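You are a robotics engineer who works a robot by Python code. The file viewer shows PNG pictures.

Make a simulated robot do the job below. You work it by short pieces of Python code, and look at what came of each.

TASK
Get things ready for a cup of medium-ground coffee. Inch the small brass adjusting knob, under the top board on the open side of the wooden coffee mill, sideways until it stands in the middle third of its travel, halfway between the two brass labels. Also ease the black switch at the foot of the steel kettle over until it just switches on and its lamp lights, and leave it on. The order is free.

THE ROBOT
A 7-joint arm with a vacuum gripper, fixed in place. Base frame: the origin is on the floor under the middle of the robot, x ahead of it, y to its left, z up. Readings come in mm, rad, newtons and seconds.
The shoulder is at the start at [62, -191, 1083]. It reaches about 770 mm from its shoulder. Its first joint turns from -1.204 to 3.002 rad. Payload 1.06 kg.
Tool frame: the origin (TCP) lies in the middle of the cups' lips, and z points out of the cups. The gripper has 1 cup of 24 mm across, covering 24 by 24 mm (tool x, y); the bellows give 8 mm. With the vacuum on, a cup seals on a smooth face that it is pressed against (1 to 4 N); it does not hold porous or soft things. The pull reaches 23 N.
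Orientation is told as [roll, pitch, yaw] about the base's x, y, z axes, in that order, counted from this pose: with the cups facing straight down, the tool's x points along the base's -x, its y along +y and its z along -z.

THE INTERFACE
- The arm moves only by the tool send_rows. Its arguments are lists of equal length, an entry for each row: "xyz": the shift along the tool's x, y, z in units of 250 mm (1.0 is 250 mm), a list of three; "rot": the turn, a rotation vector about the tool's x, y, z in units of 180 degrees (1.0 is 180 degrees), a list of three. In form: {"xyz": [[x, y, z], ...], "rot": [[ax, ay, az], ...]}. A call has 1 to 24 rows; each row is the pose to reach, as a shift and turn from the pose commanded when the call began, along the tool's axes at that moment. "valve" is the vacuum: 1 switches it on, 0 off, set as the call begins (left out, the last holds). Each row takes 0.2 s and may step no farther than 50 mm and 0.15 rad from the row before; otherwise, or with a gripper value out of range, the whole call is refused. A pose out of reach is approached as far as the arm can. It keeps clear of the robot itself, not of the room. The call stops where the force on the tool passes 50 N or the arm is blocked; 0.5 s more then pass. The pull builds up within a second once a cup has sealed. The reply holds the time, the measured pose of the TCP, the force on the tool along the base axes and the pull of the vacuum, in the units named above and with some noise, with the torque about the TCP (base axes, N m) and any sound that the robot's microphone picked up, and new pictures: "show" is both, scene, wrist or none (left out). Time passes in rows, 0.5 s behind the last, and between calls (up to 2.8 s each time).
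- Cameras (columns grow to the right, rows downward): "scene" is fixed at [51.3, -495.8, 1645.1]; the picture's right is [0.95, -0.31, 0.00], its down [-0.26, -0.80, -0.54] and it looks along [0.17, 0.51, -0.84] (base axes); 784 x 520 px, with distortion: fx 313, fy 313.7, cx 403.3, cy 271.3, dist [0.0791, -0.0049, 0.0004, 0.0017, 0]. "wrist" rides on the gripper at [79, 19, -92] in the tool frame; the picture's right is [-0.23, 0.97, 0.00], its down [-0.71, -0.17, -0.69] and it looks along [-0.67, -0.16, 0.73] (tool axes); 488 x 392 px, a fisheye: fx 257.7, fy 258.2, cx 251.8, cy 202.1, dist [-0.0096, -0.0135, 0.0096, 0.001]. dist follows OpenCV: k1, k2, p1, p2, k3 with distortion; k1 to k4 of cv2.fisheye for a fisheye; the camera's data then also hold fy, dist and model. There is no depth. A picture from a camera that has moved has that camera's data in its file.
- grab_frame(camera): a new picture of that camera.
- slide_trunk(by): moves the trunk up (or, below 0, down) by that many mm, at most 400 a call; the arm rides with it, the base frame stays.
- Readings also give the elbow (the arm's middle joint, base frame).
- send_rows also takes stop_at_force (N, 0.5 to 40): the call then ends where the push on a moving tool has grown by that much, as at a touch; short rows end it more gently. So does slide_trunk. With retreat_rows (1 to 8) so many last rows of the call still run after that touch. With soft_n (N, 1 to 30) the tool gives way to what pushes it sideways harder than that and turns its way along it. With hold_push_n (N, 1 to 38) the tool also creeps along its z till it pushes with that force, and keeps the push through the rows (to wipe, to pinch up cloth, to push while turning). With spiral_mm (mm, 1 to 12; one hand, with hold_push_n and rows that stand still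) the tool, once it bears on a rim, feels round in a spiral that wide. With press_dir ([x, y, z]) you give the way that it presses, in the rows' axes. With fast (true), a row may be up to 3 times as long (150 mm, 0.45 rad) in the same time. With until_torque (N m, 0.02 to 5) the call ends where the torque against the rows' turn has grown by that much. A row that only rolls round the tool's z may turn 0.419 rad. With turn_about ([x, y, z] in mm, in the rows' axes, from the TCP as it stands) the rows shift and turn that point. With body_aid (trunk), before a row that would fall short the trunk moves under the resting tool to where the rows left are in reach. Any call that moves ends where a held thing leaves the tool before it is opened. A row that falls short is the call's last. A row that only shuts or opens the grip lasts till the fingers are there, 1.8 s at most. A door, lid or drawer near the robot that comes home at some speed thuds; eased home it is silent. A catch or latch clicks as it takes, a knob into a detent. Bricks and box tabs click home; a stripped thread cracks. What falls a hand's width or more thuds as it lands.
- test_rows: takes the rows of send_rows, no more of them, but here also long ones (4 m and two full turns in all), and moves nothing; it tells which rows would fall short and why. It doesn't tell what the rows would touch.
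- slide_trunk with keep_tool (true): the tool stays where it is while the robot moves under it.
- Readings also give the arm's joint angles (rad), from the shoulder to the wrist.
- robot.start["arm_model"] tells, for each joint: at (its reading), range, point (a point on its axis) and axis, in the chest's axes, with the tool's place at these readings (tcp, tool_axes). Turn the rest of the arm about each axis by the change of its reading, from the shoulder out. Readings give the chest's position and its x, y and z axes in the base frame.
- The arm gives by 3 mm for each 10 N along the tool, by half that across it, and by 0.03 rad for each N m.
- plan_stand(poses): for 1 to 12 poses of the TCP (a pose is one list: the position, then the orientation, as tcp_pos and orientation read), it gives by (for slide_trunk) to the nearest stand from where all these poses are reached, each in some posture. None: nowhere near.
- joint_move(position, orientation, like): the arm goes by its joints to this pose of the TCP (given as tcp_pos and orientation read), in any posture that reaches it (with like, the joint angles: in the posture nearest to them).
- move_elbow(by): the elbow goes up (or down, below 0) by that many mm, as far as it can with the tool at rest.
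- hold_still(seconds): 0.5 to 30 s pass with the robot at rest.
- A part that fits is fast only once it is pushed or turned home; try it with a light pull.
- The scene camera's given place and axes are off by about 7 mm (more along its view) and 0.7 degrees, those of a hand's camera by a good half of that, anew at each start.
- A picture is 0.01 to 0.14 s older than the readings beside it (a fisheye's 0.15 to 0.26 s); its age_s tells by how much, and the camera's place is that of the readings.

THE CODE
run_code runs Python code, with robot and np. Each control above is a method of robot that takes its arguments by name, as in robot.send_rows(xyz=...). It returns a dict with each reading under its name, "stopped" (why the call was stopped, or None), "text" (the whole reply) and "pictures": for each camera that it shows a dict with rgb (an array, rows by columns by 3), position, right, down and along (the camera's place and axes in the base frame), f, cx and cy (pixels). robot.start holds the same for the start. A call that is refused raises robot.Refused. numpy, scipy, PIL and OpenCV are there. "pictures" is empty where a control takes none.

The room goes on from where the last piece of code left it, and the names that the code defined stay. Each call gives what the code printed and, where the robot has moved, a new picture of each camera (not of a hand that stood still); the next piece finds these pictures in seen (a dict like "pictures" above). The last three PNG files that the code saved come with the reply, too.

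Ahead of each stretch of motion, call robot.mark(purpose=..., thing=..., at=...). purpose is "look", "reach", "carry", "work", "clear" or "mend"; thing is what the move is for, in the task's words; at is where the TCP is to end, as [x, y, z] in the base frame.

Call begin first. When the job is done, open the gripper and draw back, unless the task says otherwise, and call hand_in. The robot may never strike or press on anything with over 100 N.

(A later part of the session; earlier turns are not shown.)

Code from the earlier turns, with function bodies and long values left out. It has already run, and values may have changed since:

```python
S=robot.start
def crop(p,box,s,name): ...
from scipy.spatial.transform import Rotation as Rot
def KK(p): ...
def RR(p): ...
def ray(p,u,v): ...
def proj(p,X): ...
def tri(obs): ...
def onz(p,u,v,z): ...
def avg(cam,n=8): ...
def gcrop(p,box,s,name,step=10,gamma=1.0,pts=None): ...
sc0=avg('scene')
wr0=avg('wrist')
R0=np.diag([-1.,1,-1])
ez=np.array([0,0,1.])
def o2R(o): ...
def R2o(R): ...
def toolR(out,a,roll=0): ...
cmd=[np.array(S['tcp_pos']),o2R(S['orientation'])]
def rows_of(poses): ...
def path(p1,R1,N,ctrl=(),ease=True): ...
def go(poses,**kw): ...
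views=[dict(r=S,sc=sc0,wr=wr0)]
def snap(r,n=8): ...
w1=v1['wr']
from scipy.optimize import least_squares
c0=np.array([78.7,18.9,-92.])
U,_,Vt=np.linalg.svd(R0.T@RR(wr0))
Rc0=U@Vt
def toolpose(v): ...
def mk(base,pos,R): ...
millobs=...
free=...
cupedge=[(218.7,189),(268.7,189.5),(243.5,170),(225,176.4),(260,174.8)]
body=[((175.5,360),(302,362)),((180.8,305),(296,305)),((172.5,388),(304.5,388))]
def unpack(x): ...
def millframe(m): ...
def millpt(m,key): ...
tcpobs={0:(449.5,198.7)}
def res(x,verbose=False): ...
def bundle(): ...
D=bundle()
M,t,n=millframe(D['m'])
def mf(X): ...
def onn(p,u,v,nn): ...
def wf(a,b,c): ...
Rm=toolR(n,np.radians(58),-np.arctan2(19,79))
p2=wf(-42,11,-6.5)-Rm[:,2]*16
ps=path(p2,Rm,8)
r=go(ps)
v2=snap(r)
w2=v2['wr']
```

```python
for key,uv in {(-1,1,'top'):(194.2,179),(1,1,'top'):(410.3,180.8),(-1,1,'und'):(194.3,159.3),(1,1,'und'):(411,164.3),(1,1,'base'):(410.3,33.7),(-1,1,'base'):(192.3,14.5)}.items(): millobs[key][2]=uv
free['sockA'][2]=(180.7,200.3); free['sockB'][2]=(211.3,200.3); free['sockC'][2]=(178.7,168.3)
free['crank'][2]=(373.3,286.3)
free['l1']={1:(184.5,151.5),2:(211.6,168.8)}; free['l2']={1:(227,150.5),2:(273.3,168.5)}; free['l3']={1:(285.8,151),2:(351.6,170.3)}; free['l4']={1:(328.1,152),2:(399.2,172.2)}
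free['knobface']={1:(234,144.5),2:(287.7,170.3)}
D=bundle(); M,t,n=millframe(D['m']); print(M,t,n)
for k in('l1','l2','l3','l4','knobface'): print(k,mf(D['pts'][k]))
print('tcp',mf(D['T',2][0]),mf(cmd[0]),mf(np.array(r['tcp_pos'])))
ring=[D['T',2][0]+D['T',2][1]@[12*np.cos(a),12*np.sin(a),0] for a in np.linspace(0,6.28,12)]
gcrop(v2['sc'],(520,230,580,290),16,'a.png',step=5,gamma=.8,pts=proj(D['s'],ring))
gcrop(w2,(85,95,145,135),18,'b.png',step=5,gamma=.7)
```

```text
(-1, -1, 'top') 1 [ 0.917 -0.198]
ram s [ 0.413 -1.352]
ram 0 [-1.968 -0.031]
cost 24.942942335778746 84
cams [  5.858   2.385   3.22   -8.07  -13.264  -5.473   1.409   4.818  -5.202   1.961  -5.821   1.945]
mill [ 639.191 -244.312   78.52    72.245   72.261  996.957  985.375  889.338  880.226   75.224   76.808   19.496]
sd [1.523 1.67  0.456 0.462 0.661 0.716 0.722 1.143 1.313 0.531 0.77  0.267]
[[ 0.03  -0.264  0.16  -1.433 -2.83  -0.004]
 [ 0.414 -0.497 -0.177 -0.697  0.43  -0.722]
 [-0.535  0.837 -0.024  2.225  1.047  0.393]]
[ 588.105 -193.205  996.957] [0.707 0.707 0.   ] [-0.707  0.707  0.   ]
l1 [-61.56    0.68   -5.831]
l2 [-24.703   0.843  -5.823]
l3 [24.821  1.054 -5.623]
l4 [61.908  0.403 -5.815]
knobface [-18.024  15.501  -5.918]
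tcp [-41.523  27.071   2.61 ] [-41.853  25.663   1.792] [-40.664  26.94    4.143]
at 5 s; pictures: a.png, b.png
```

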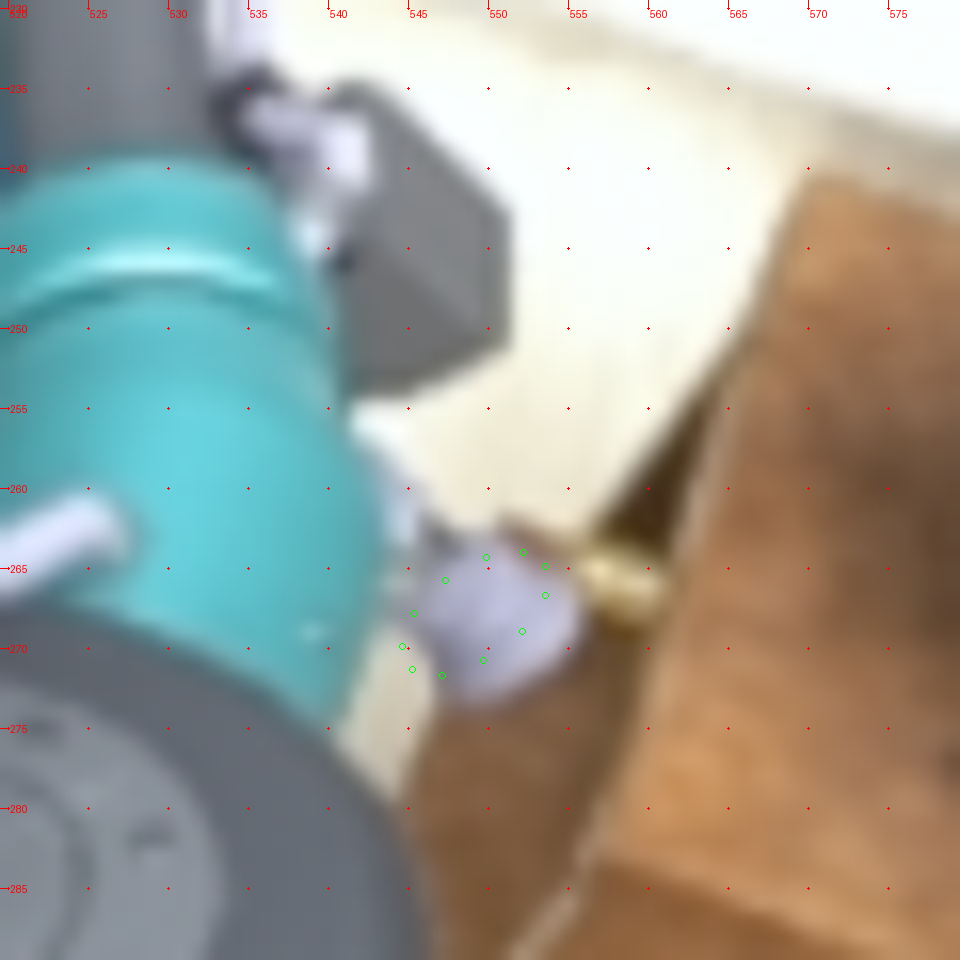

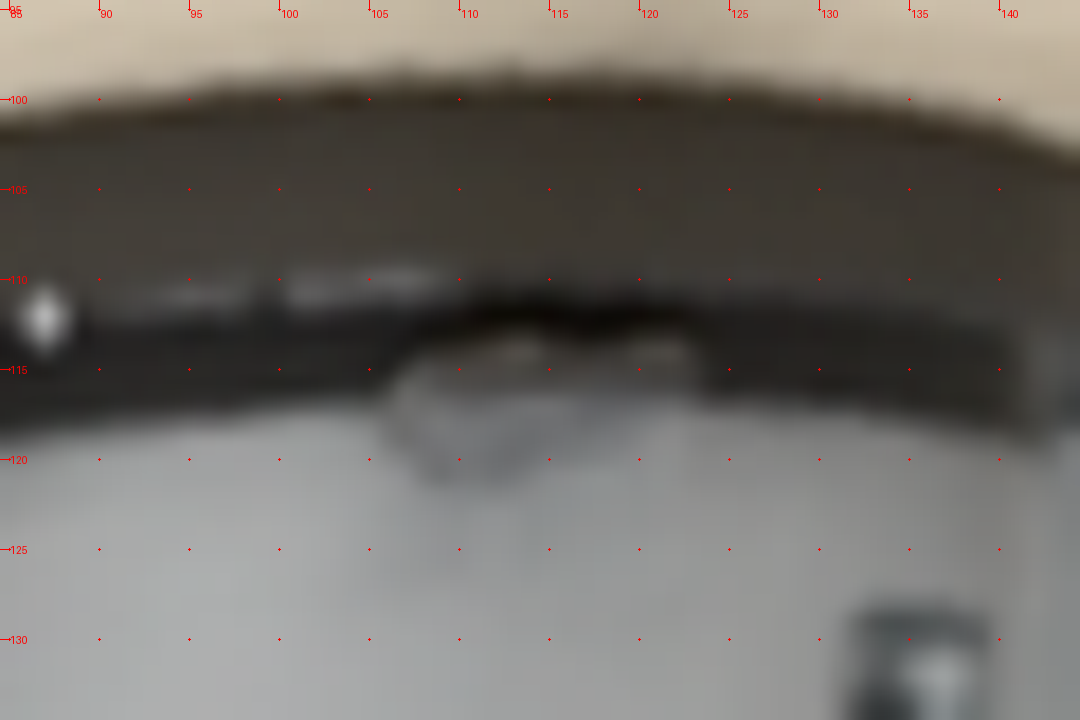

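```python
print(proj(D['s'],D['T',2][0]))
tcpobs[2]=(550.9,269.3)
D=bundle(); M,t,n=millframe(D['m']); print(M,t,n)
for k in('l1','l2','l3','l4','knobface'): print(k,mf(D['pts'][k]))
print('tcp',mf(D['T',2][0]),mf(cmd[0]),mf(np.array(r['tcp_pos'])))
def ringof(T,rad=12,z=0): return [T[0]+T[1]@[rad*np.cos(a),rad*np.sin(a),z] for a in np.linspace(0,6.28,20)]
gcrop(v2['sc'],(535,255,570,285),24,'a.png',step=5,gamma=1,pts=proj(D['s'],ringof(D['T',2])))
gcrop(sc0,(432,180,467,210),24,'b.png',step=5,gamma=1,pts=proj(D['s'],ringof(D['T',0])))
gcrop(w2,(205,155,305,225),10,'c.png',step=5,gamma=.7,pts=proj(D[2],ringof(D['T',2])))
```

```text
[[549.154 267.842]]
(-1, 1, 'top') 0 [ 0.252 -0.91 ]
ram s [ 0.399 -1.188]
ram 0 [-1.663  0.014]
cost 27.79968393704387 86
cams [  7.296   2.801   0.806  -5.133 -12.147  -4.147   2.398   4.944  -7.176  -0.06   -3.549   0.383]
mill [ 637.421 -242.182   78.683   72.163   71.758  997.078  985.515  889.526  880.359   75.204   76.431   19.737]
sd [1.314 1.443 0.451 0.465 0.62  0.733 0.742 1.165 1.336 0.54  0.766 0.252]
[[-0.027  0.015  0.057 -1.175 -2.071  0.491]
 [ 0.347 -0.692 -0.374 -0.795  0.334 -0.678]
 [-0.406  0.618  0.298  2.565  0.638  0.529]]
[ 586.607 -191.514  997.078] [0.706 0.708 0.   ] [-0.708  0.706  0.   ]
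l1 [-61.537   0.508  -5.826]
l2 [-24.698   0.671  -5.818]
l3 [24.825  0.862 -5.62 ]
l4 [61.93   0.198 -5.816]
knobface [-18.029  15.329  -5.876]
tcp [-41.682  24.638   2.81 ] [-41.951  23.477   1.671] [-40.76   24.752   4.022]
at 5 s; pictures: a.png, b.png, c.png
```

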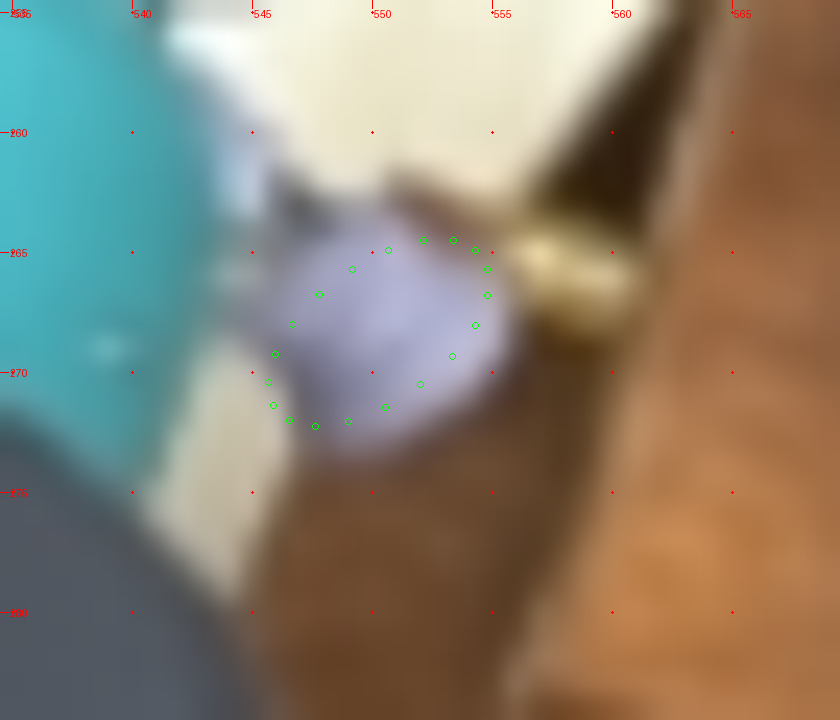

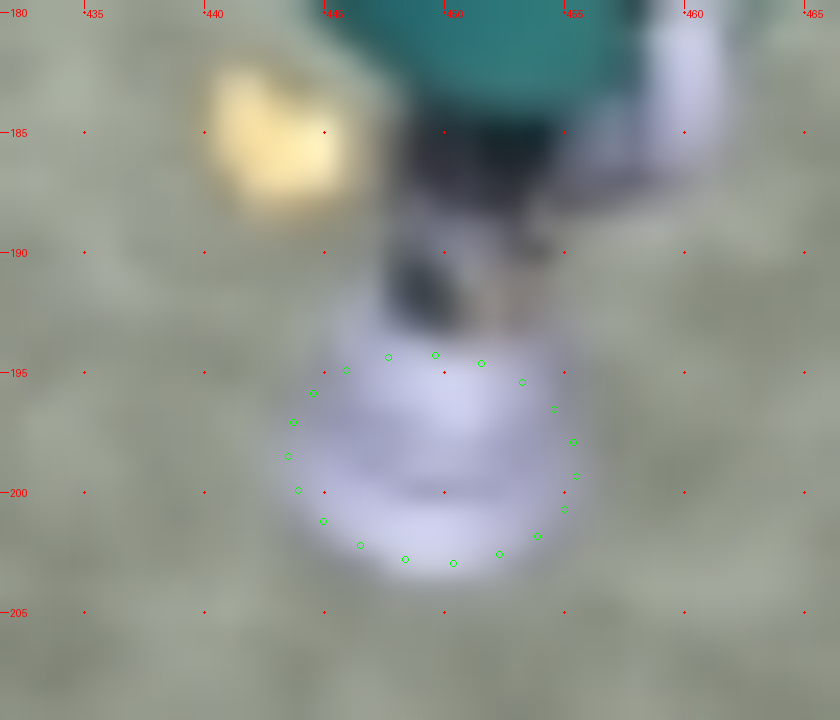

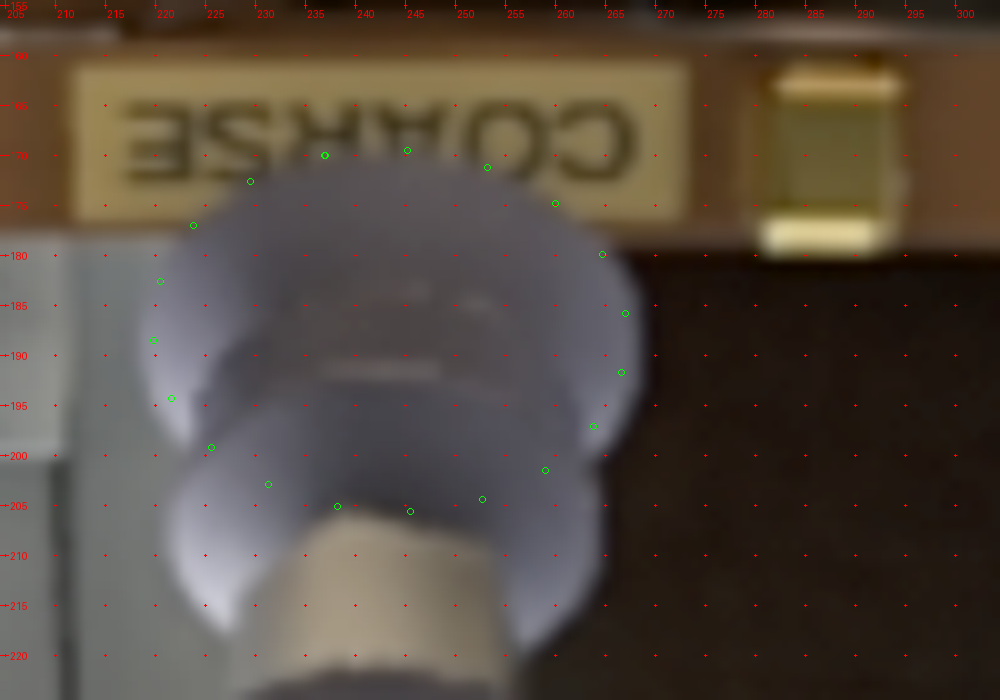

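```python
p3=wf(-38.5,10.3,-7.3)
robot.mark(purpose='reach',thing='brass adjusting knob of the coffee mill',at=p3.tolist())
r=go(path(p3,Rm,5,ease=False),stop_at_force=3)
if r['stopped'] is None:
    p4=wf(-26,10.3,-7.3)
    robot.mark(purpose='work',thing='brass adjusting knob of the coffee mill',at=p4.tolist())
    r=go(path(p4,Rm,8,ease=False),stop_at_force=8)
w3=avg('wrist'); s3=avg('scene')
print(mf(np.array(r['tcp_pos'])))
gcrop(w3,(165,140,405,240),5,'a.png',step=10,gamma=.6)
gcrop(s3,(520,230,640,340),8,'b.png',step=10,gamma=.8)
```

```text
time_s: 6.5
tcp_pos: [551.8, -210.5, 990.3]
orientation: [-0.355, -0.966, -0.358]
contact_force: [0.2, 0.3, 0.9]
moment: [-0.01, 0.01, -0.01]
pull: 0.1
joint angles: [2.489, 0.564, -1.995, 1.703, -2.192, 1.651, -1.501]
elbow: [309.1, -328.4, 1185.2]
joints allow a turn about the tool's z of: [4.887, -1.571]
trunk travel left (down, up): [-378.0, 115.0]
chest position: [44.7, 0.9, 1091.2]
chest axes: [[0.8877, 0.0, -0.4604], [0.0, 1.0, 0.0], [0.4604, 0.0, 0.8877]]
time_s: 8.4
tcp_pos: [560.5, -203.9, 989.9]
orientation: [-0.357, -0.966, -0.359]
contact_force: [-1.4, -0.6, 0.4]
moment: [-0.02, -0.02, 0.02]
pull: 0.1
joint angles: [2.471, 0.531, -1.986, 1.655, -2.192, 1.642, -1.513]
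elbow: [316.6, -321.9, 1182.8]
joints allow a turn about the tool's z of: [4.887, -1.571]
trunk travel left (down, up): [-378.0, 115.0]
chest position: [44.5, 0.9, 1091.2]
chest axes: [[0.8878, 0.0, -0.4603], [0.0, 1.0, 0.0], [0.4603, 0.0, 0.8878]]
[-27.205   9.742  -7.178]
at 8 s; pictures: scene, wrist, a.png, b.png
```

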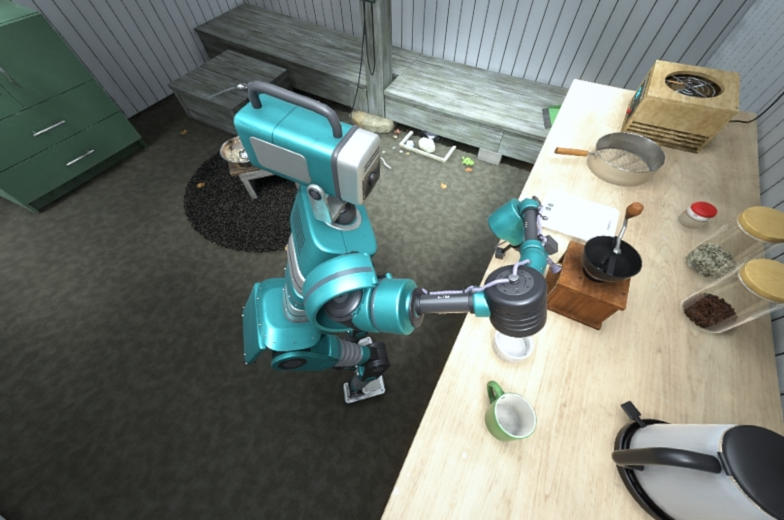

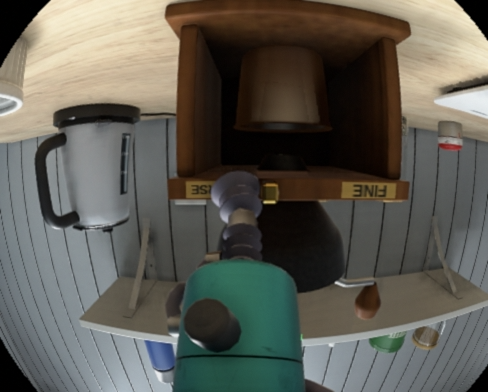

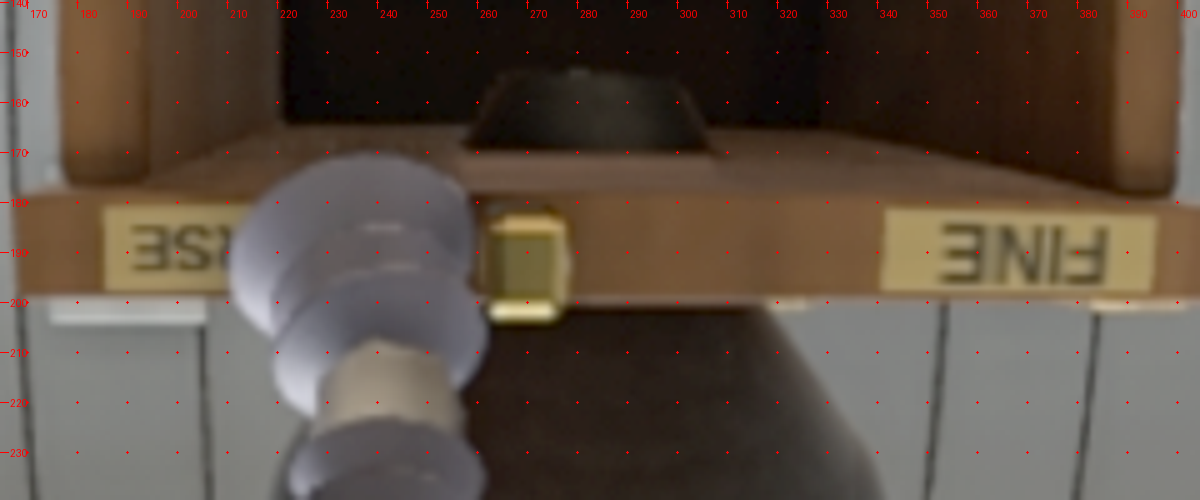

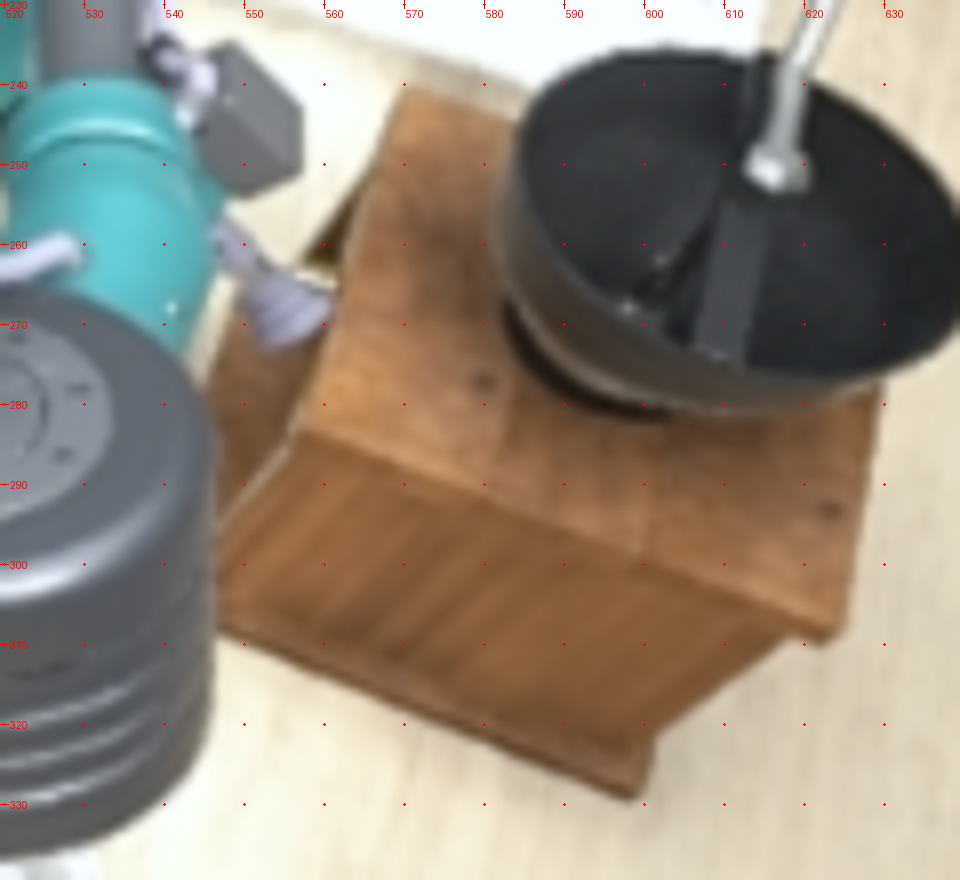

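```python
def wcam(r,w):
    p,R=toolpose(dict(cmd=(cmd[0],cmd[1]),r=r,wr=w)); T=D['tool']
    return mk(w,p+R@T['position'],R@RR(T))
c3=wcam(r,w3)
print([onn(c3,*uv,.6) for uv in [(185.3,189),(341.2,189.5),(395.6,190.3)]], 'knob',onn(c3,269.5,192.8,15.3))
gcrop(w3,(200,160,300,230),10,'a.png',step=5,gamma=.6)
```

```text
[array([-59.467,   0.6  ,  -5.741]), array([28.076,  0.6  , -5.56 ]), array([65.164,  0.6  , -5.606])] knob [-13.933  15.3    -5.849]
at 8 s; pictures: a.png
```

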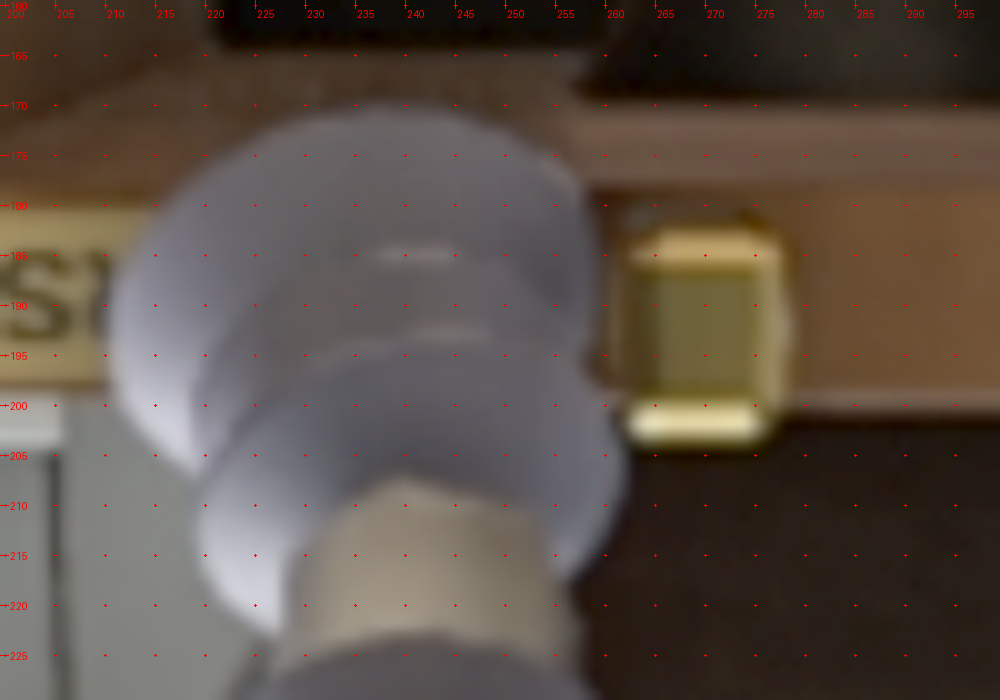

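```python
p4=wf(-18,10.3,-7.3)
robot.mark(purpose='work',thing='brass adjusting knob of the coffee mill',at=p4.tolist())
r=go(path(p4,Rm,6,ease=False),stop_at_force=6)
w3=avg('wrist'); s3=avg('scene')
print(mf(np.array(r['tcp_pos'])))
gcrop(w3,(145,150,405,230),6,'a.png',step=10,gamma=.6)
gcrop(w3,(200,160,300,230),10,'b.png',step=5,gamma=.6)
```

```text
time_s: 9.9
tcp_pos: [566.4, -198.1, 991.7]
orientation: [-0.357, -0.966, -0.359]
contact_force: [-1.5, -0.1, 0.1]
moment: [0.0, 0.0, -0.01]
pull: 0.0
joint angles: [2.464, 0.506, -1.979, 1.621, -2.189, 1.639, -1.52]
elbow: [321.7, -315.1, 1181.1]
joints allow a turn about the tool's z of: [4.887, -1.571]
trunk travel left (down, up): [-378.0, 115.0]
chest position: [44.6, 0.9, 1091.2]
chest axes: [[0.8878, 0.0, -0.4603], [0.0, 1.0, 0.0], [0.4603, 0.0, 0.8878]]
[-18.932   9.659  -5.378]
at 10 s; pictures: scene, wrist, a.png, b.png
```

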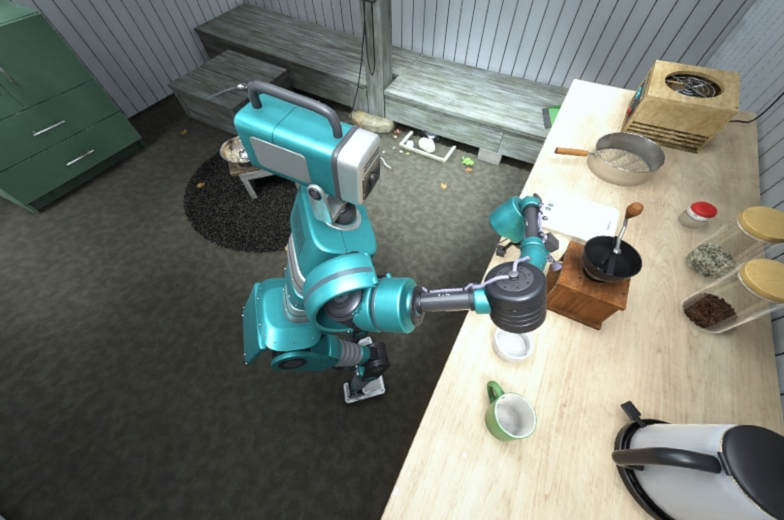

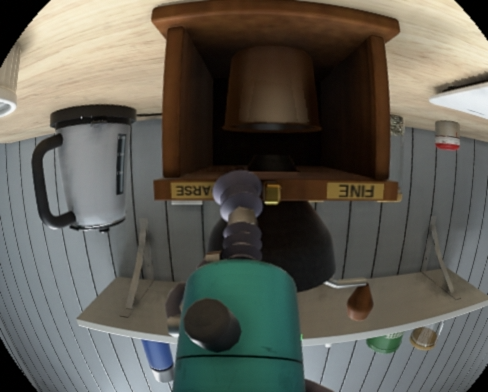

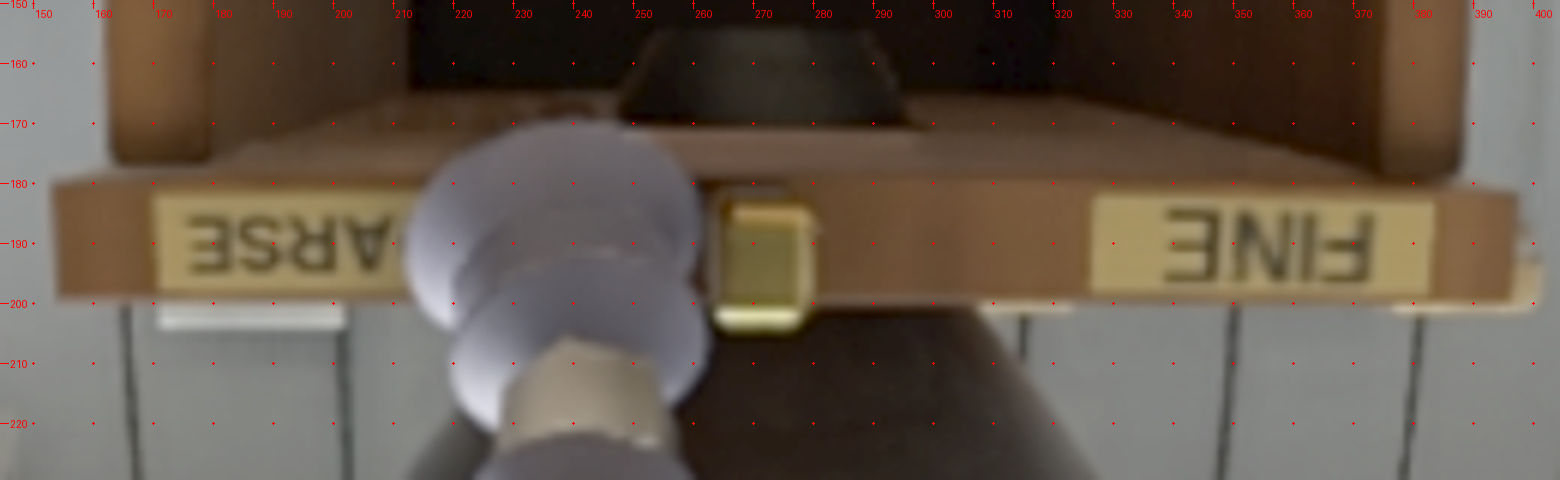

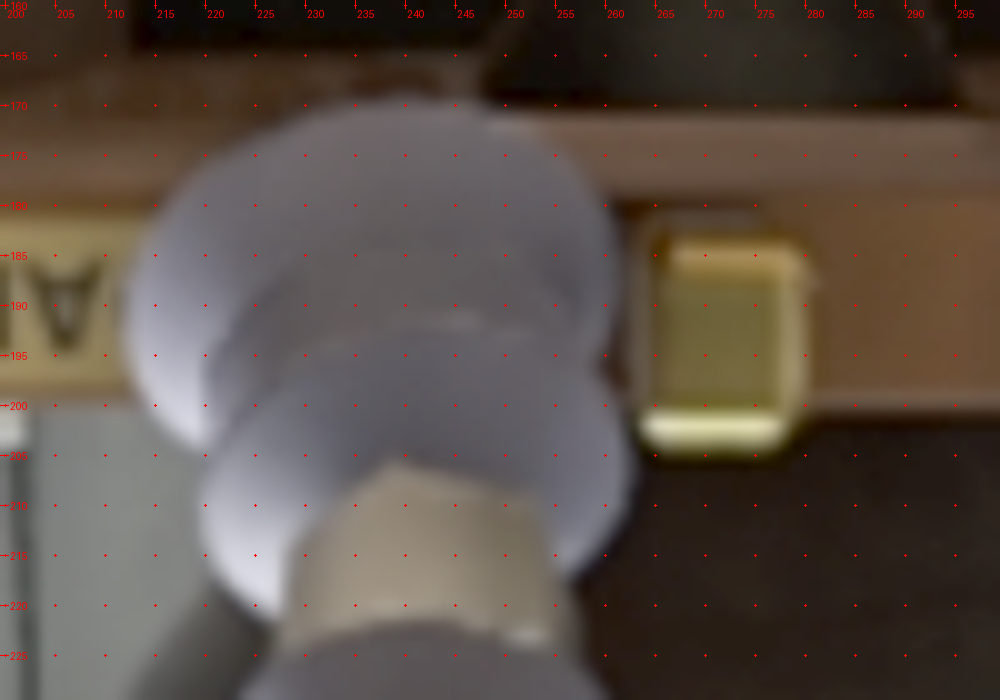

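```python
def knobpos(c,obs,kuv):
    def cam(x): return mk(c,c['position']+x[:3],Rot.from_rotvec(x[3:]/1000).as_matrix()@RR(c))
    f=lambda x: np.r_[x[:3]/1.5,x[3:]/4,np.concatenate([(proj(cam(x),wf(*X))[0]-uv)/.4 for X,uv in obs])]
    s=least_squares(f,np.zeros(6)); print('adj',s.x,'cost',s.cost); return onn(cam(s.x),*kuv,15.3)
L1,L2,L3,L4=[(a,.5,-5.8) for a in(-61.7,-24.75,24.75,61.7)]
k=knobpos(wcam(r,w3),[(L1,(170.2,189.7)),(L3,(326.4,190.3)),(L4,(383.5,190.7)),((-72.1,0,-5.8),(153.3,189.7)),((72.1,0,-5.8),(396.8,190.6))],(271.4,194))
print('knob',k)
assert -10<k[0]<-4
p5=wf(-18-k[0],10.3,-7.3)
robot.mark(purpose='work',thing='brass adjusting knob of the coffee mill',at=p5.tolist())
r=go(path(p5,Rm,6,ease=False),stop_at_force=6)
w4=avg('wrist'); s4=avg('scene')
gcrop(w4,(135,150,395,230),6,'a.png',step=10,gamma=.6)
```

```text
adj [-0.426 -2.357 -0.639 -0.892  2.001 -0.223] cost 3.6267292187932254
knob [-6.817 15.3   -5.772]
time_s: 11.4
tcp_pos: [571.1, -190.6, 990.6]
orientation: [-0.355, -0.966, -0.359]
contact_force: [-2.3, -0.6, 0.0]
moment: [0.02, 0.0, -0.04]
pull: 0.1
joint angles: [2.456, 0.485, -1.976, 1.59, -2.189, 1.635, -1.529]
elbow: [323.4, -307.4, 1182.6]
joints allow a turn about the tool's z of: [4.887, -1.571]
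trunk travel left (down, up): [-378.0, 115.0]
chest position: [44.5, 0.8, 1091.2]
chest axes: [[0.8878, 0.0, -0.4603], [0.0, 1.0, 0.0001], [0.4603, -0.0001, 0.8878]]
at 11 s; pictures: scene, wrist, a.png
```

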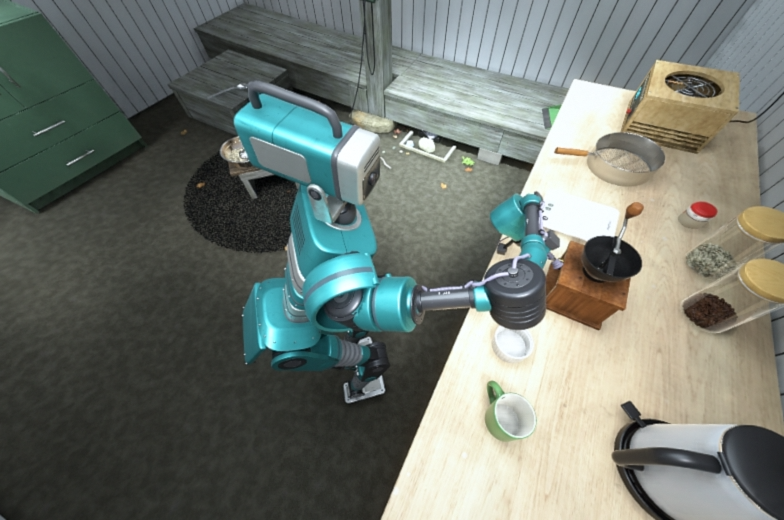

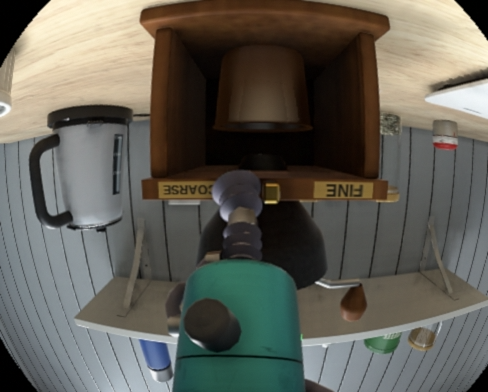

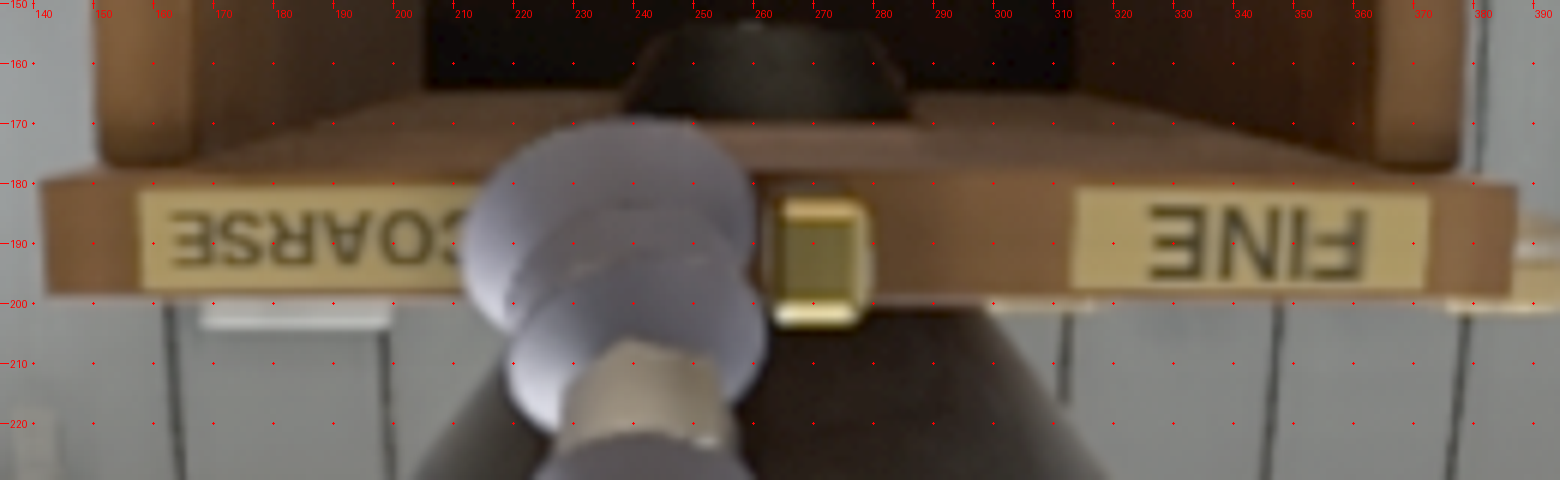

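```python
k=knobpos(wcam(r,w4),[(L1,(157.8,189.5)),(L3,(313.4,189.3)),(L4,(372.6,189.5)),((-72.1,0,-5.8),(141.8,189.5)),((72.1,0,-5.8),(387,189.8))],(270.7,193.2))
print('knob',k)
for nm,ob in {'root':[('s',643.5,425.5),(0,99.7,228.5),(1,115.3,157.5),(2,110.5,120.7)],
 'tip':[('s',625.3,402.7),(0,107.3,225.5),(1,120.7,151.8),(2,117.7,116)],
 'mid':[('s',630.5,409.5),(0,105.7,226.5),(1,118.7,153.3),(2,115,117)],
 'handle low root':[(0,72.5,219),(1,83,164.5),(2,74.5,133.5)],'handle top root':[(0,52.5,268.5),(1,84,234.5),(2,86,209.7)]}.items():
    print(nm,*tri([(D[c],u,v) for c,u,v in ob]))
for z in(912,917,922):
    print(z,[onz(D['s'],*uv,z)[:2] for uv in[(620.7,404.7),(629.7,400.2),(640.7,414.3),(631.5,418.7),(643.7,426)]])
# kettle base circle
pts=np.array([onz(D[1],*uv,880.3)[:2] for uv in[(76,143),(85,138.8),(100,137.2),(115,138.2),(130,141.2),(143,147)]]+[onz(D[0],*uv,880.3)[:2] for uv in[(66,203.5),(74,200.8),(90,205),(100,212),(109,221.5),(113.3,232)]]+[onz(D['s'],*uv,880.3)[:2] for uv in[(613.7,447),(615.5,435),(620,427.5)]])
s=least_squares(lambda x:np.linalg.norm(pts-x[:2],axis=1)-x[2],[580,-630,80]); print(s.x,s.fun)
gcrop(w1,(100,140,135,165),28,'a.png',step=5,gamma=.7)
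gcrop(wr0,(90,213,120,240),28,'b.png',step=5,gamma=.6)
```

```text
adj [-0.534 -2.617 -0.127 -0.107  0.56  -0.895] cost 2.8127307569057063
knob [ 0.306 15.3   -5.815]
root [ 560.925 -552.379  918.137] [0.9, 1.8, 0.3, 1.0]
tip [ 558.31  -511.075  917.915] [2.8, 5.9, 1.5, 3.6]
mid [ 559.061 -523.088  917.367] [1.2, 2.0, 0.3, 1.5]
handle low root [ 500.129 -598.244  932.033] [0.3, 1.0, 1.1]
handle top root [ 514.778 -605.047 1073.169] [0.8, 0.7, 0.4]
912 [array([ 549.284, -509.212]), array([ 573.168, -506.984]), array([ 574.994, -535.436]), array([ 551.448, -537.178]), array([ 564.885, -554.673])]
917 [array([ 545.941, -509.101]), array([ 569.662, -506.888]), array([ 571.476, -535.146]), array([ 548.091, -536.877]), array([ 561.436, -554.252])]
922 [array([ 542.598, -508.991]), array([ 566.157, -506.793]), array([ 567.958, -534.857]), array([ 544.733, -536.576]), array([ 557.987, -553.832])]
[ 566.002 -630.879   86.576] [ 1.037 -1.03  -1.888 -1.992 -0.607  0.183 -1.086  0.139  0.652 -1.226 -0.472  0.964  0.885  2.057  2.384]
at 11 s; pictures: a.png, b.png
```

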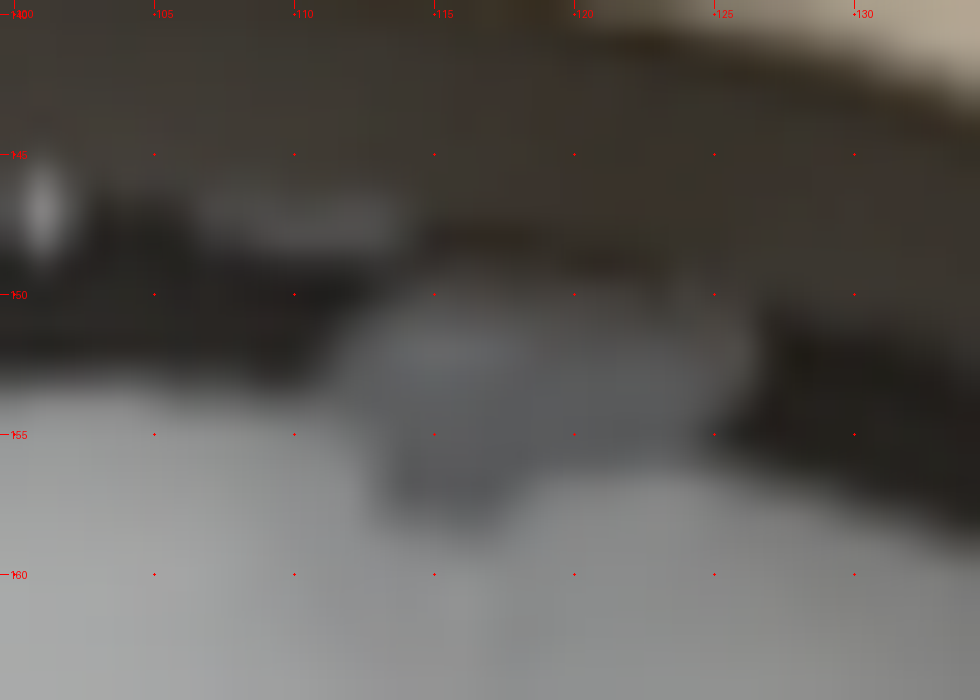

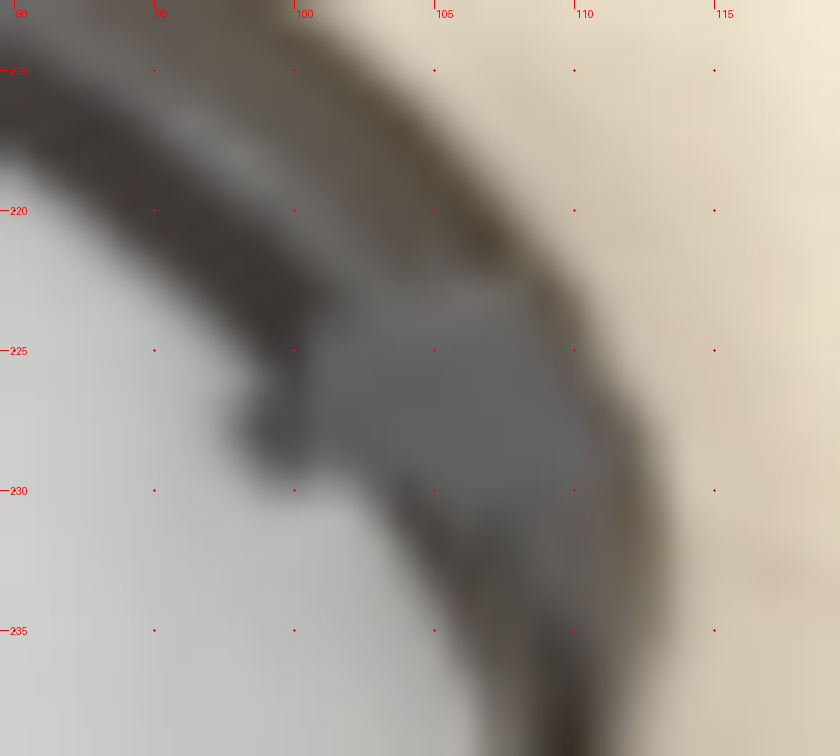

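```python
p6=wf(-27,48,16)
robot.mark(purpose='clear',thing='brass adjusting knob of the coffee mill',at=p6.tolist())
r=go(path(p6,Rm,6,ctrl=[wf(-22,13,-5.5)]))
v3=snap(r); v3['cmd']=(cmd[0].copy(),cmd[1].copy()); w5=v3['wr']
gcrop(w5,(170,115,390,195),7,'a.png',step=5,gamma=.6)
gcrop(v3['sc'],(520,230,640,340),8,'b.png',step=10,gamma=.8)
```

```text
time_s: 12.9
tcp_pos: [534.2, -176.6, 1014.9]
orientation: [-0.355, -0.964, -0.359]
contact_force: [1.0, 0.4, -0.1]
moment: [0.0, 0.0, -0.01]
pull: 0.2
joint angles: [2.522, 0.497, -1.943, 1.728, -2.126, 1.742, -1.473]
elbow: [315.5, -312.9, 1199.7]
joints allow a turn about the tool's z of: [4.712, -1.571]
trunk travel left (down, up): [-378.0, 115.0]
chest position: [44.6, 0.9, 1091.2]
chest axes: [[0.8878, 0.0, -0.4603], [0.0, 1.0, 0.0], [0.4603, 0.0, 0.8878]]
at 13 s; pictures: scene, wrist, a.png, b.png
```

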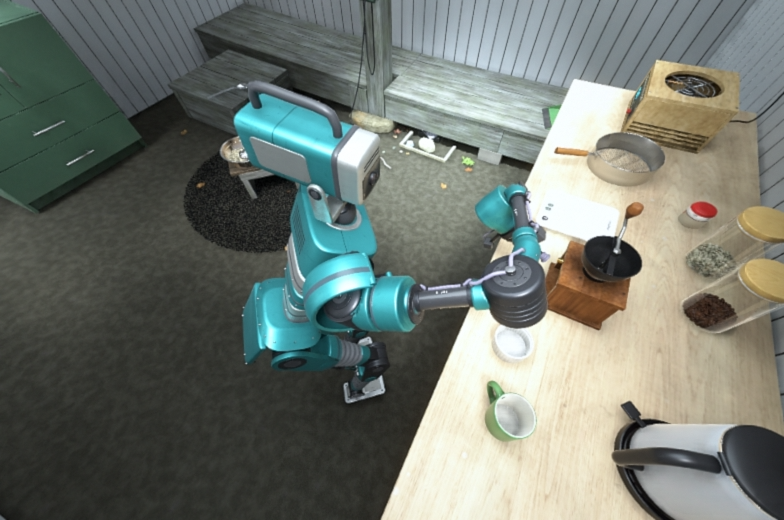

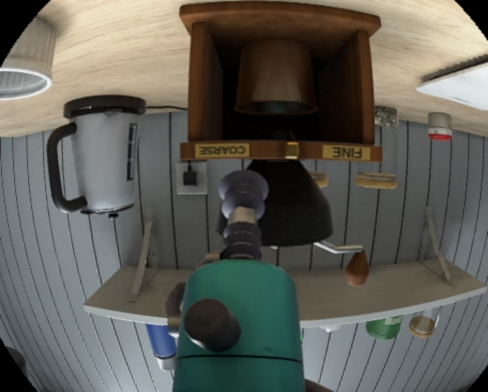

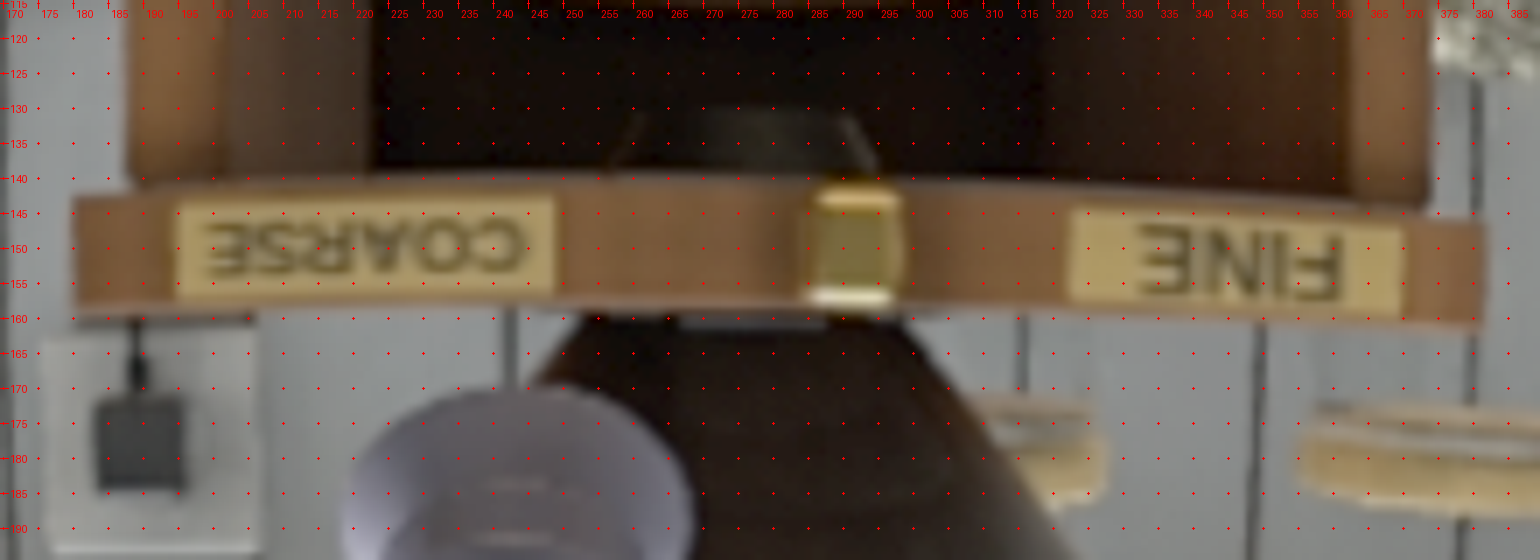

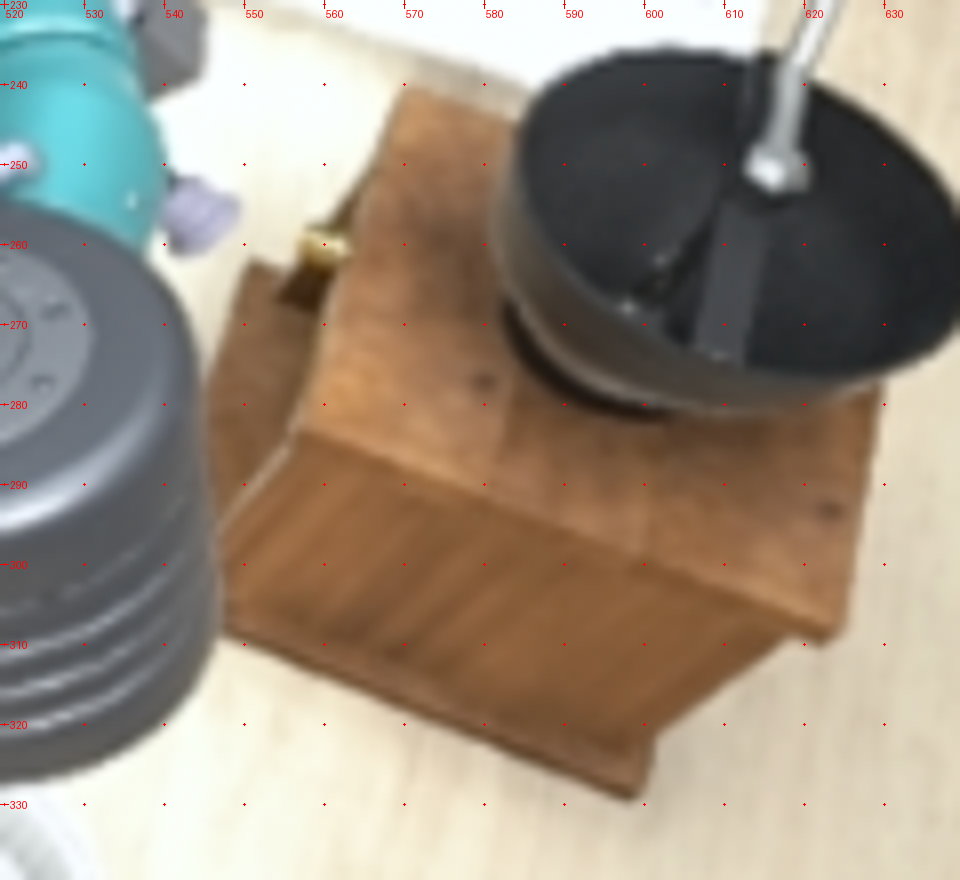

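```python
k=knobpos(wcam(r,w5),[(L1,(194.7,150.2)),(L2,(248.8,149.6)),(L3,(322.3,151)),(L4,(370,153)),((-72.1,0,-5.8),(180.2,150.7)),((72.1,0,-5.8),(381.8,154))],(291.3,150))
print('knob',k)
AM=S['arm_model']
def fk(q,r):
    Rch=np.array(r['chest axes']).T; pch=np.array(r['chest position'])
    R=np.eye(3);p=np.zeros(3);pts=[]
    for i in range(7):
        a=np.array(AM['axis'][i]);c=np.array(AM['point'][i]); pts.append(R@c+p)
        Ri=Rot.from_rotvec(a*(q[i]-AM['at'][i])).as_matrix(); p=p+R@(c-Ri@c); R=R@Ri
    return pch+Rch@(R@AM['tcp']+p),Rch@R@np.array(AM['tool_axes']).T,[pch+Rch@x for x in pts]
def ik(p,R,q0,r):
    lo,hi=np.array(AM['range']).T
    def f(q):
        a,b,_=fk(q,r); return np.r_[a-p,300*Rot.from_matrix(b@R.T).as_rotvec(),(q-q0)*1]
    return least_squares(f,np.clip(q0,lo+1e-4,hi-1e-4),bounds=(lo,hi)).x
KC=np.array([569,-632.])
def dcyl(X,c,rad,ztop):
    a=max(np.linalg.norm(X[:2]-c)-rad,0); b=max(X[2]-ztop,0); return np.hypot(a,b)
def dobs(X):
    m=mf(X); box=np.linalg.norm([max(abs(m[0])-76,0),max(abs(m[1]+72)-77,0),max(m[2],0)])
    return dict(mill=box,knob=np.linalg.norm(m-[0,10,-6])-8,hop=dcyl(X,np.array([637,-242]),62,1100),crank=dcyl(X,np.array([707,-177]),20,1145),ram=dcyl(X,np.array([404,-323]),48,925),mug=dcyl(X,np.array([308,-467]),75,975),
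      ket=dcyl(X,KC,np.interp(X[2],[920,1090],[79,68]),1105),hand=dcyl(X,np.array([480,-590]),30,1090))
def check(ps,r):
    q=np.array(r['joint angles']); best={}
    for i,(p,R) in enumerate(ps):
        q=ik(p,R,q,r); _,_,J=fk(q,r)
        sp={'cup':(p,13),'body':(p+R@[0,0,-55],28),'fl':(p+R@[0,0,-105],42),'box':(p+R@[-32,0,-70],25),'cam':(p+R@[85,22,-102],24),'w1':(p+R@[0,0,-150],45),'w2':(J[5],65),'elb':(J[3],75)}
        for s in(.25,.5,.75): sp['fa%g'%s]=(J[4]*(1-s)+J[5]*s,55)
        for a,(X,rad) in sp.items():
            for b,d in dobs(X).items():
                if b not in best or d-rad<best[b][0]: best[b]=(round(float(d-rad)),a,i)
    print(best,q,J[3])
print(fk(r['joint angles'],r)[0])
ang=np.radians(103); outk=np.array([np.cos(ang),np.sin(ang),0])
Rk=toolR(outk,np.radians(20),np.radians(-30))
pad=np.array([558.5,-523,920.])
p7=pad-Rk[:,2]*50
print(p7,'cam',p7+Rk@[81,24,-99])
ps=path(p7,Rk,16,ctrl=[[425,-160,1085],[490,-480,1060]])
check(ps,r); check(ps+[(pad-ez*18,Rk)],r)
print(robot.test_rows(**rows_of(ps+[(pad-ez*25,Rk)]))['text'])
print(max(np.linalg.norm(a[0]-b[0]) for a,b in zip(ps,ps[1:])))
```

```text
adj [ 1.975 -2.237 -2.19   1.654  2.074 -1.434] cost 5.212852468983665
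knob [ 1.14  15.3   -5.509]
[ 534.084 -176.48  1014.186]
[ 554.653 -506.337  966.985] cam [ 510.461 -402.565 1031.918]
{'mill': (36, 'cup', 0), 'knob': (35, 'cup', 0), 'hop': (51, 'cup', 0), 'crank': (144, 'cup', 0), 'ram': (111, 'cam', 13), 'mug': (83, 'elb', 15), 'ket': (31, 'box', 15), 'hand': (64, 'fl', 14)} [ 2.343  0.912 -1.907  0.716 -1.692  1.488 -2.538] [ 262.421 -412.363 1132.663]
{'mill': (36, 'cup', 0), 'knob': (35, 'cup', 0), 'hop': (51, 'cup', 0), 'crank': (144, 'cup', 0), 'ram': (79, 'cam', 16), 'mug': (52, 'elb', 16), 'ket': (10, 'box', 16), 'hand': (44, 'fa0.75', 16)} [ 2.187  0.899 -1.897  0.629 -1.654  1.346 -2.568] [ 270.583 -409.76  1101.564]
every row is in reach
46.752716516354795
at 13 s; pictures: scene, wrist
```

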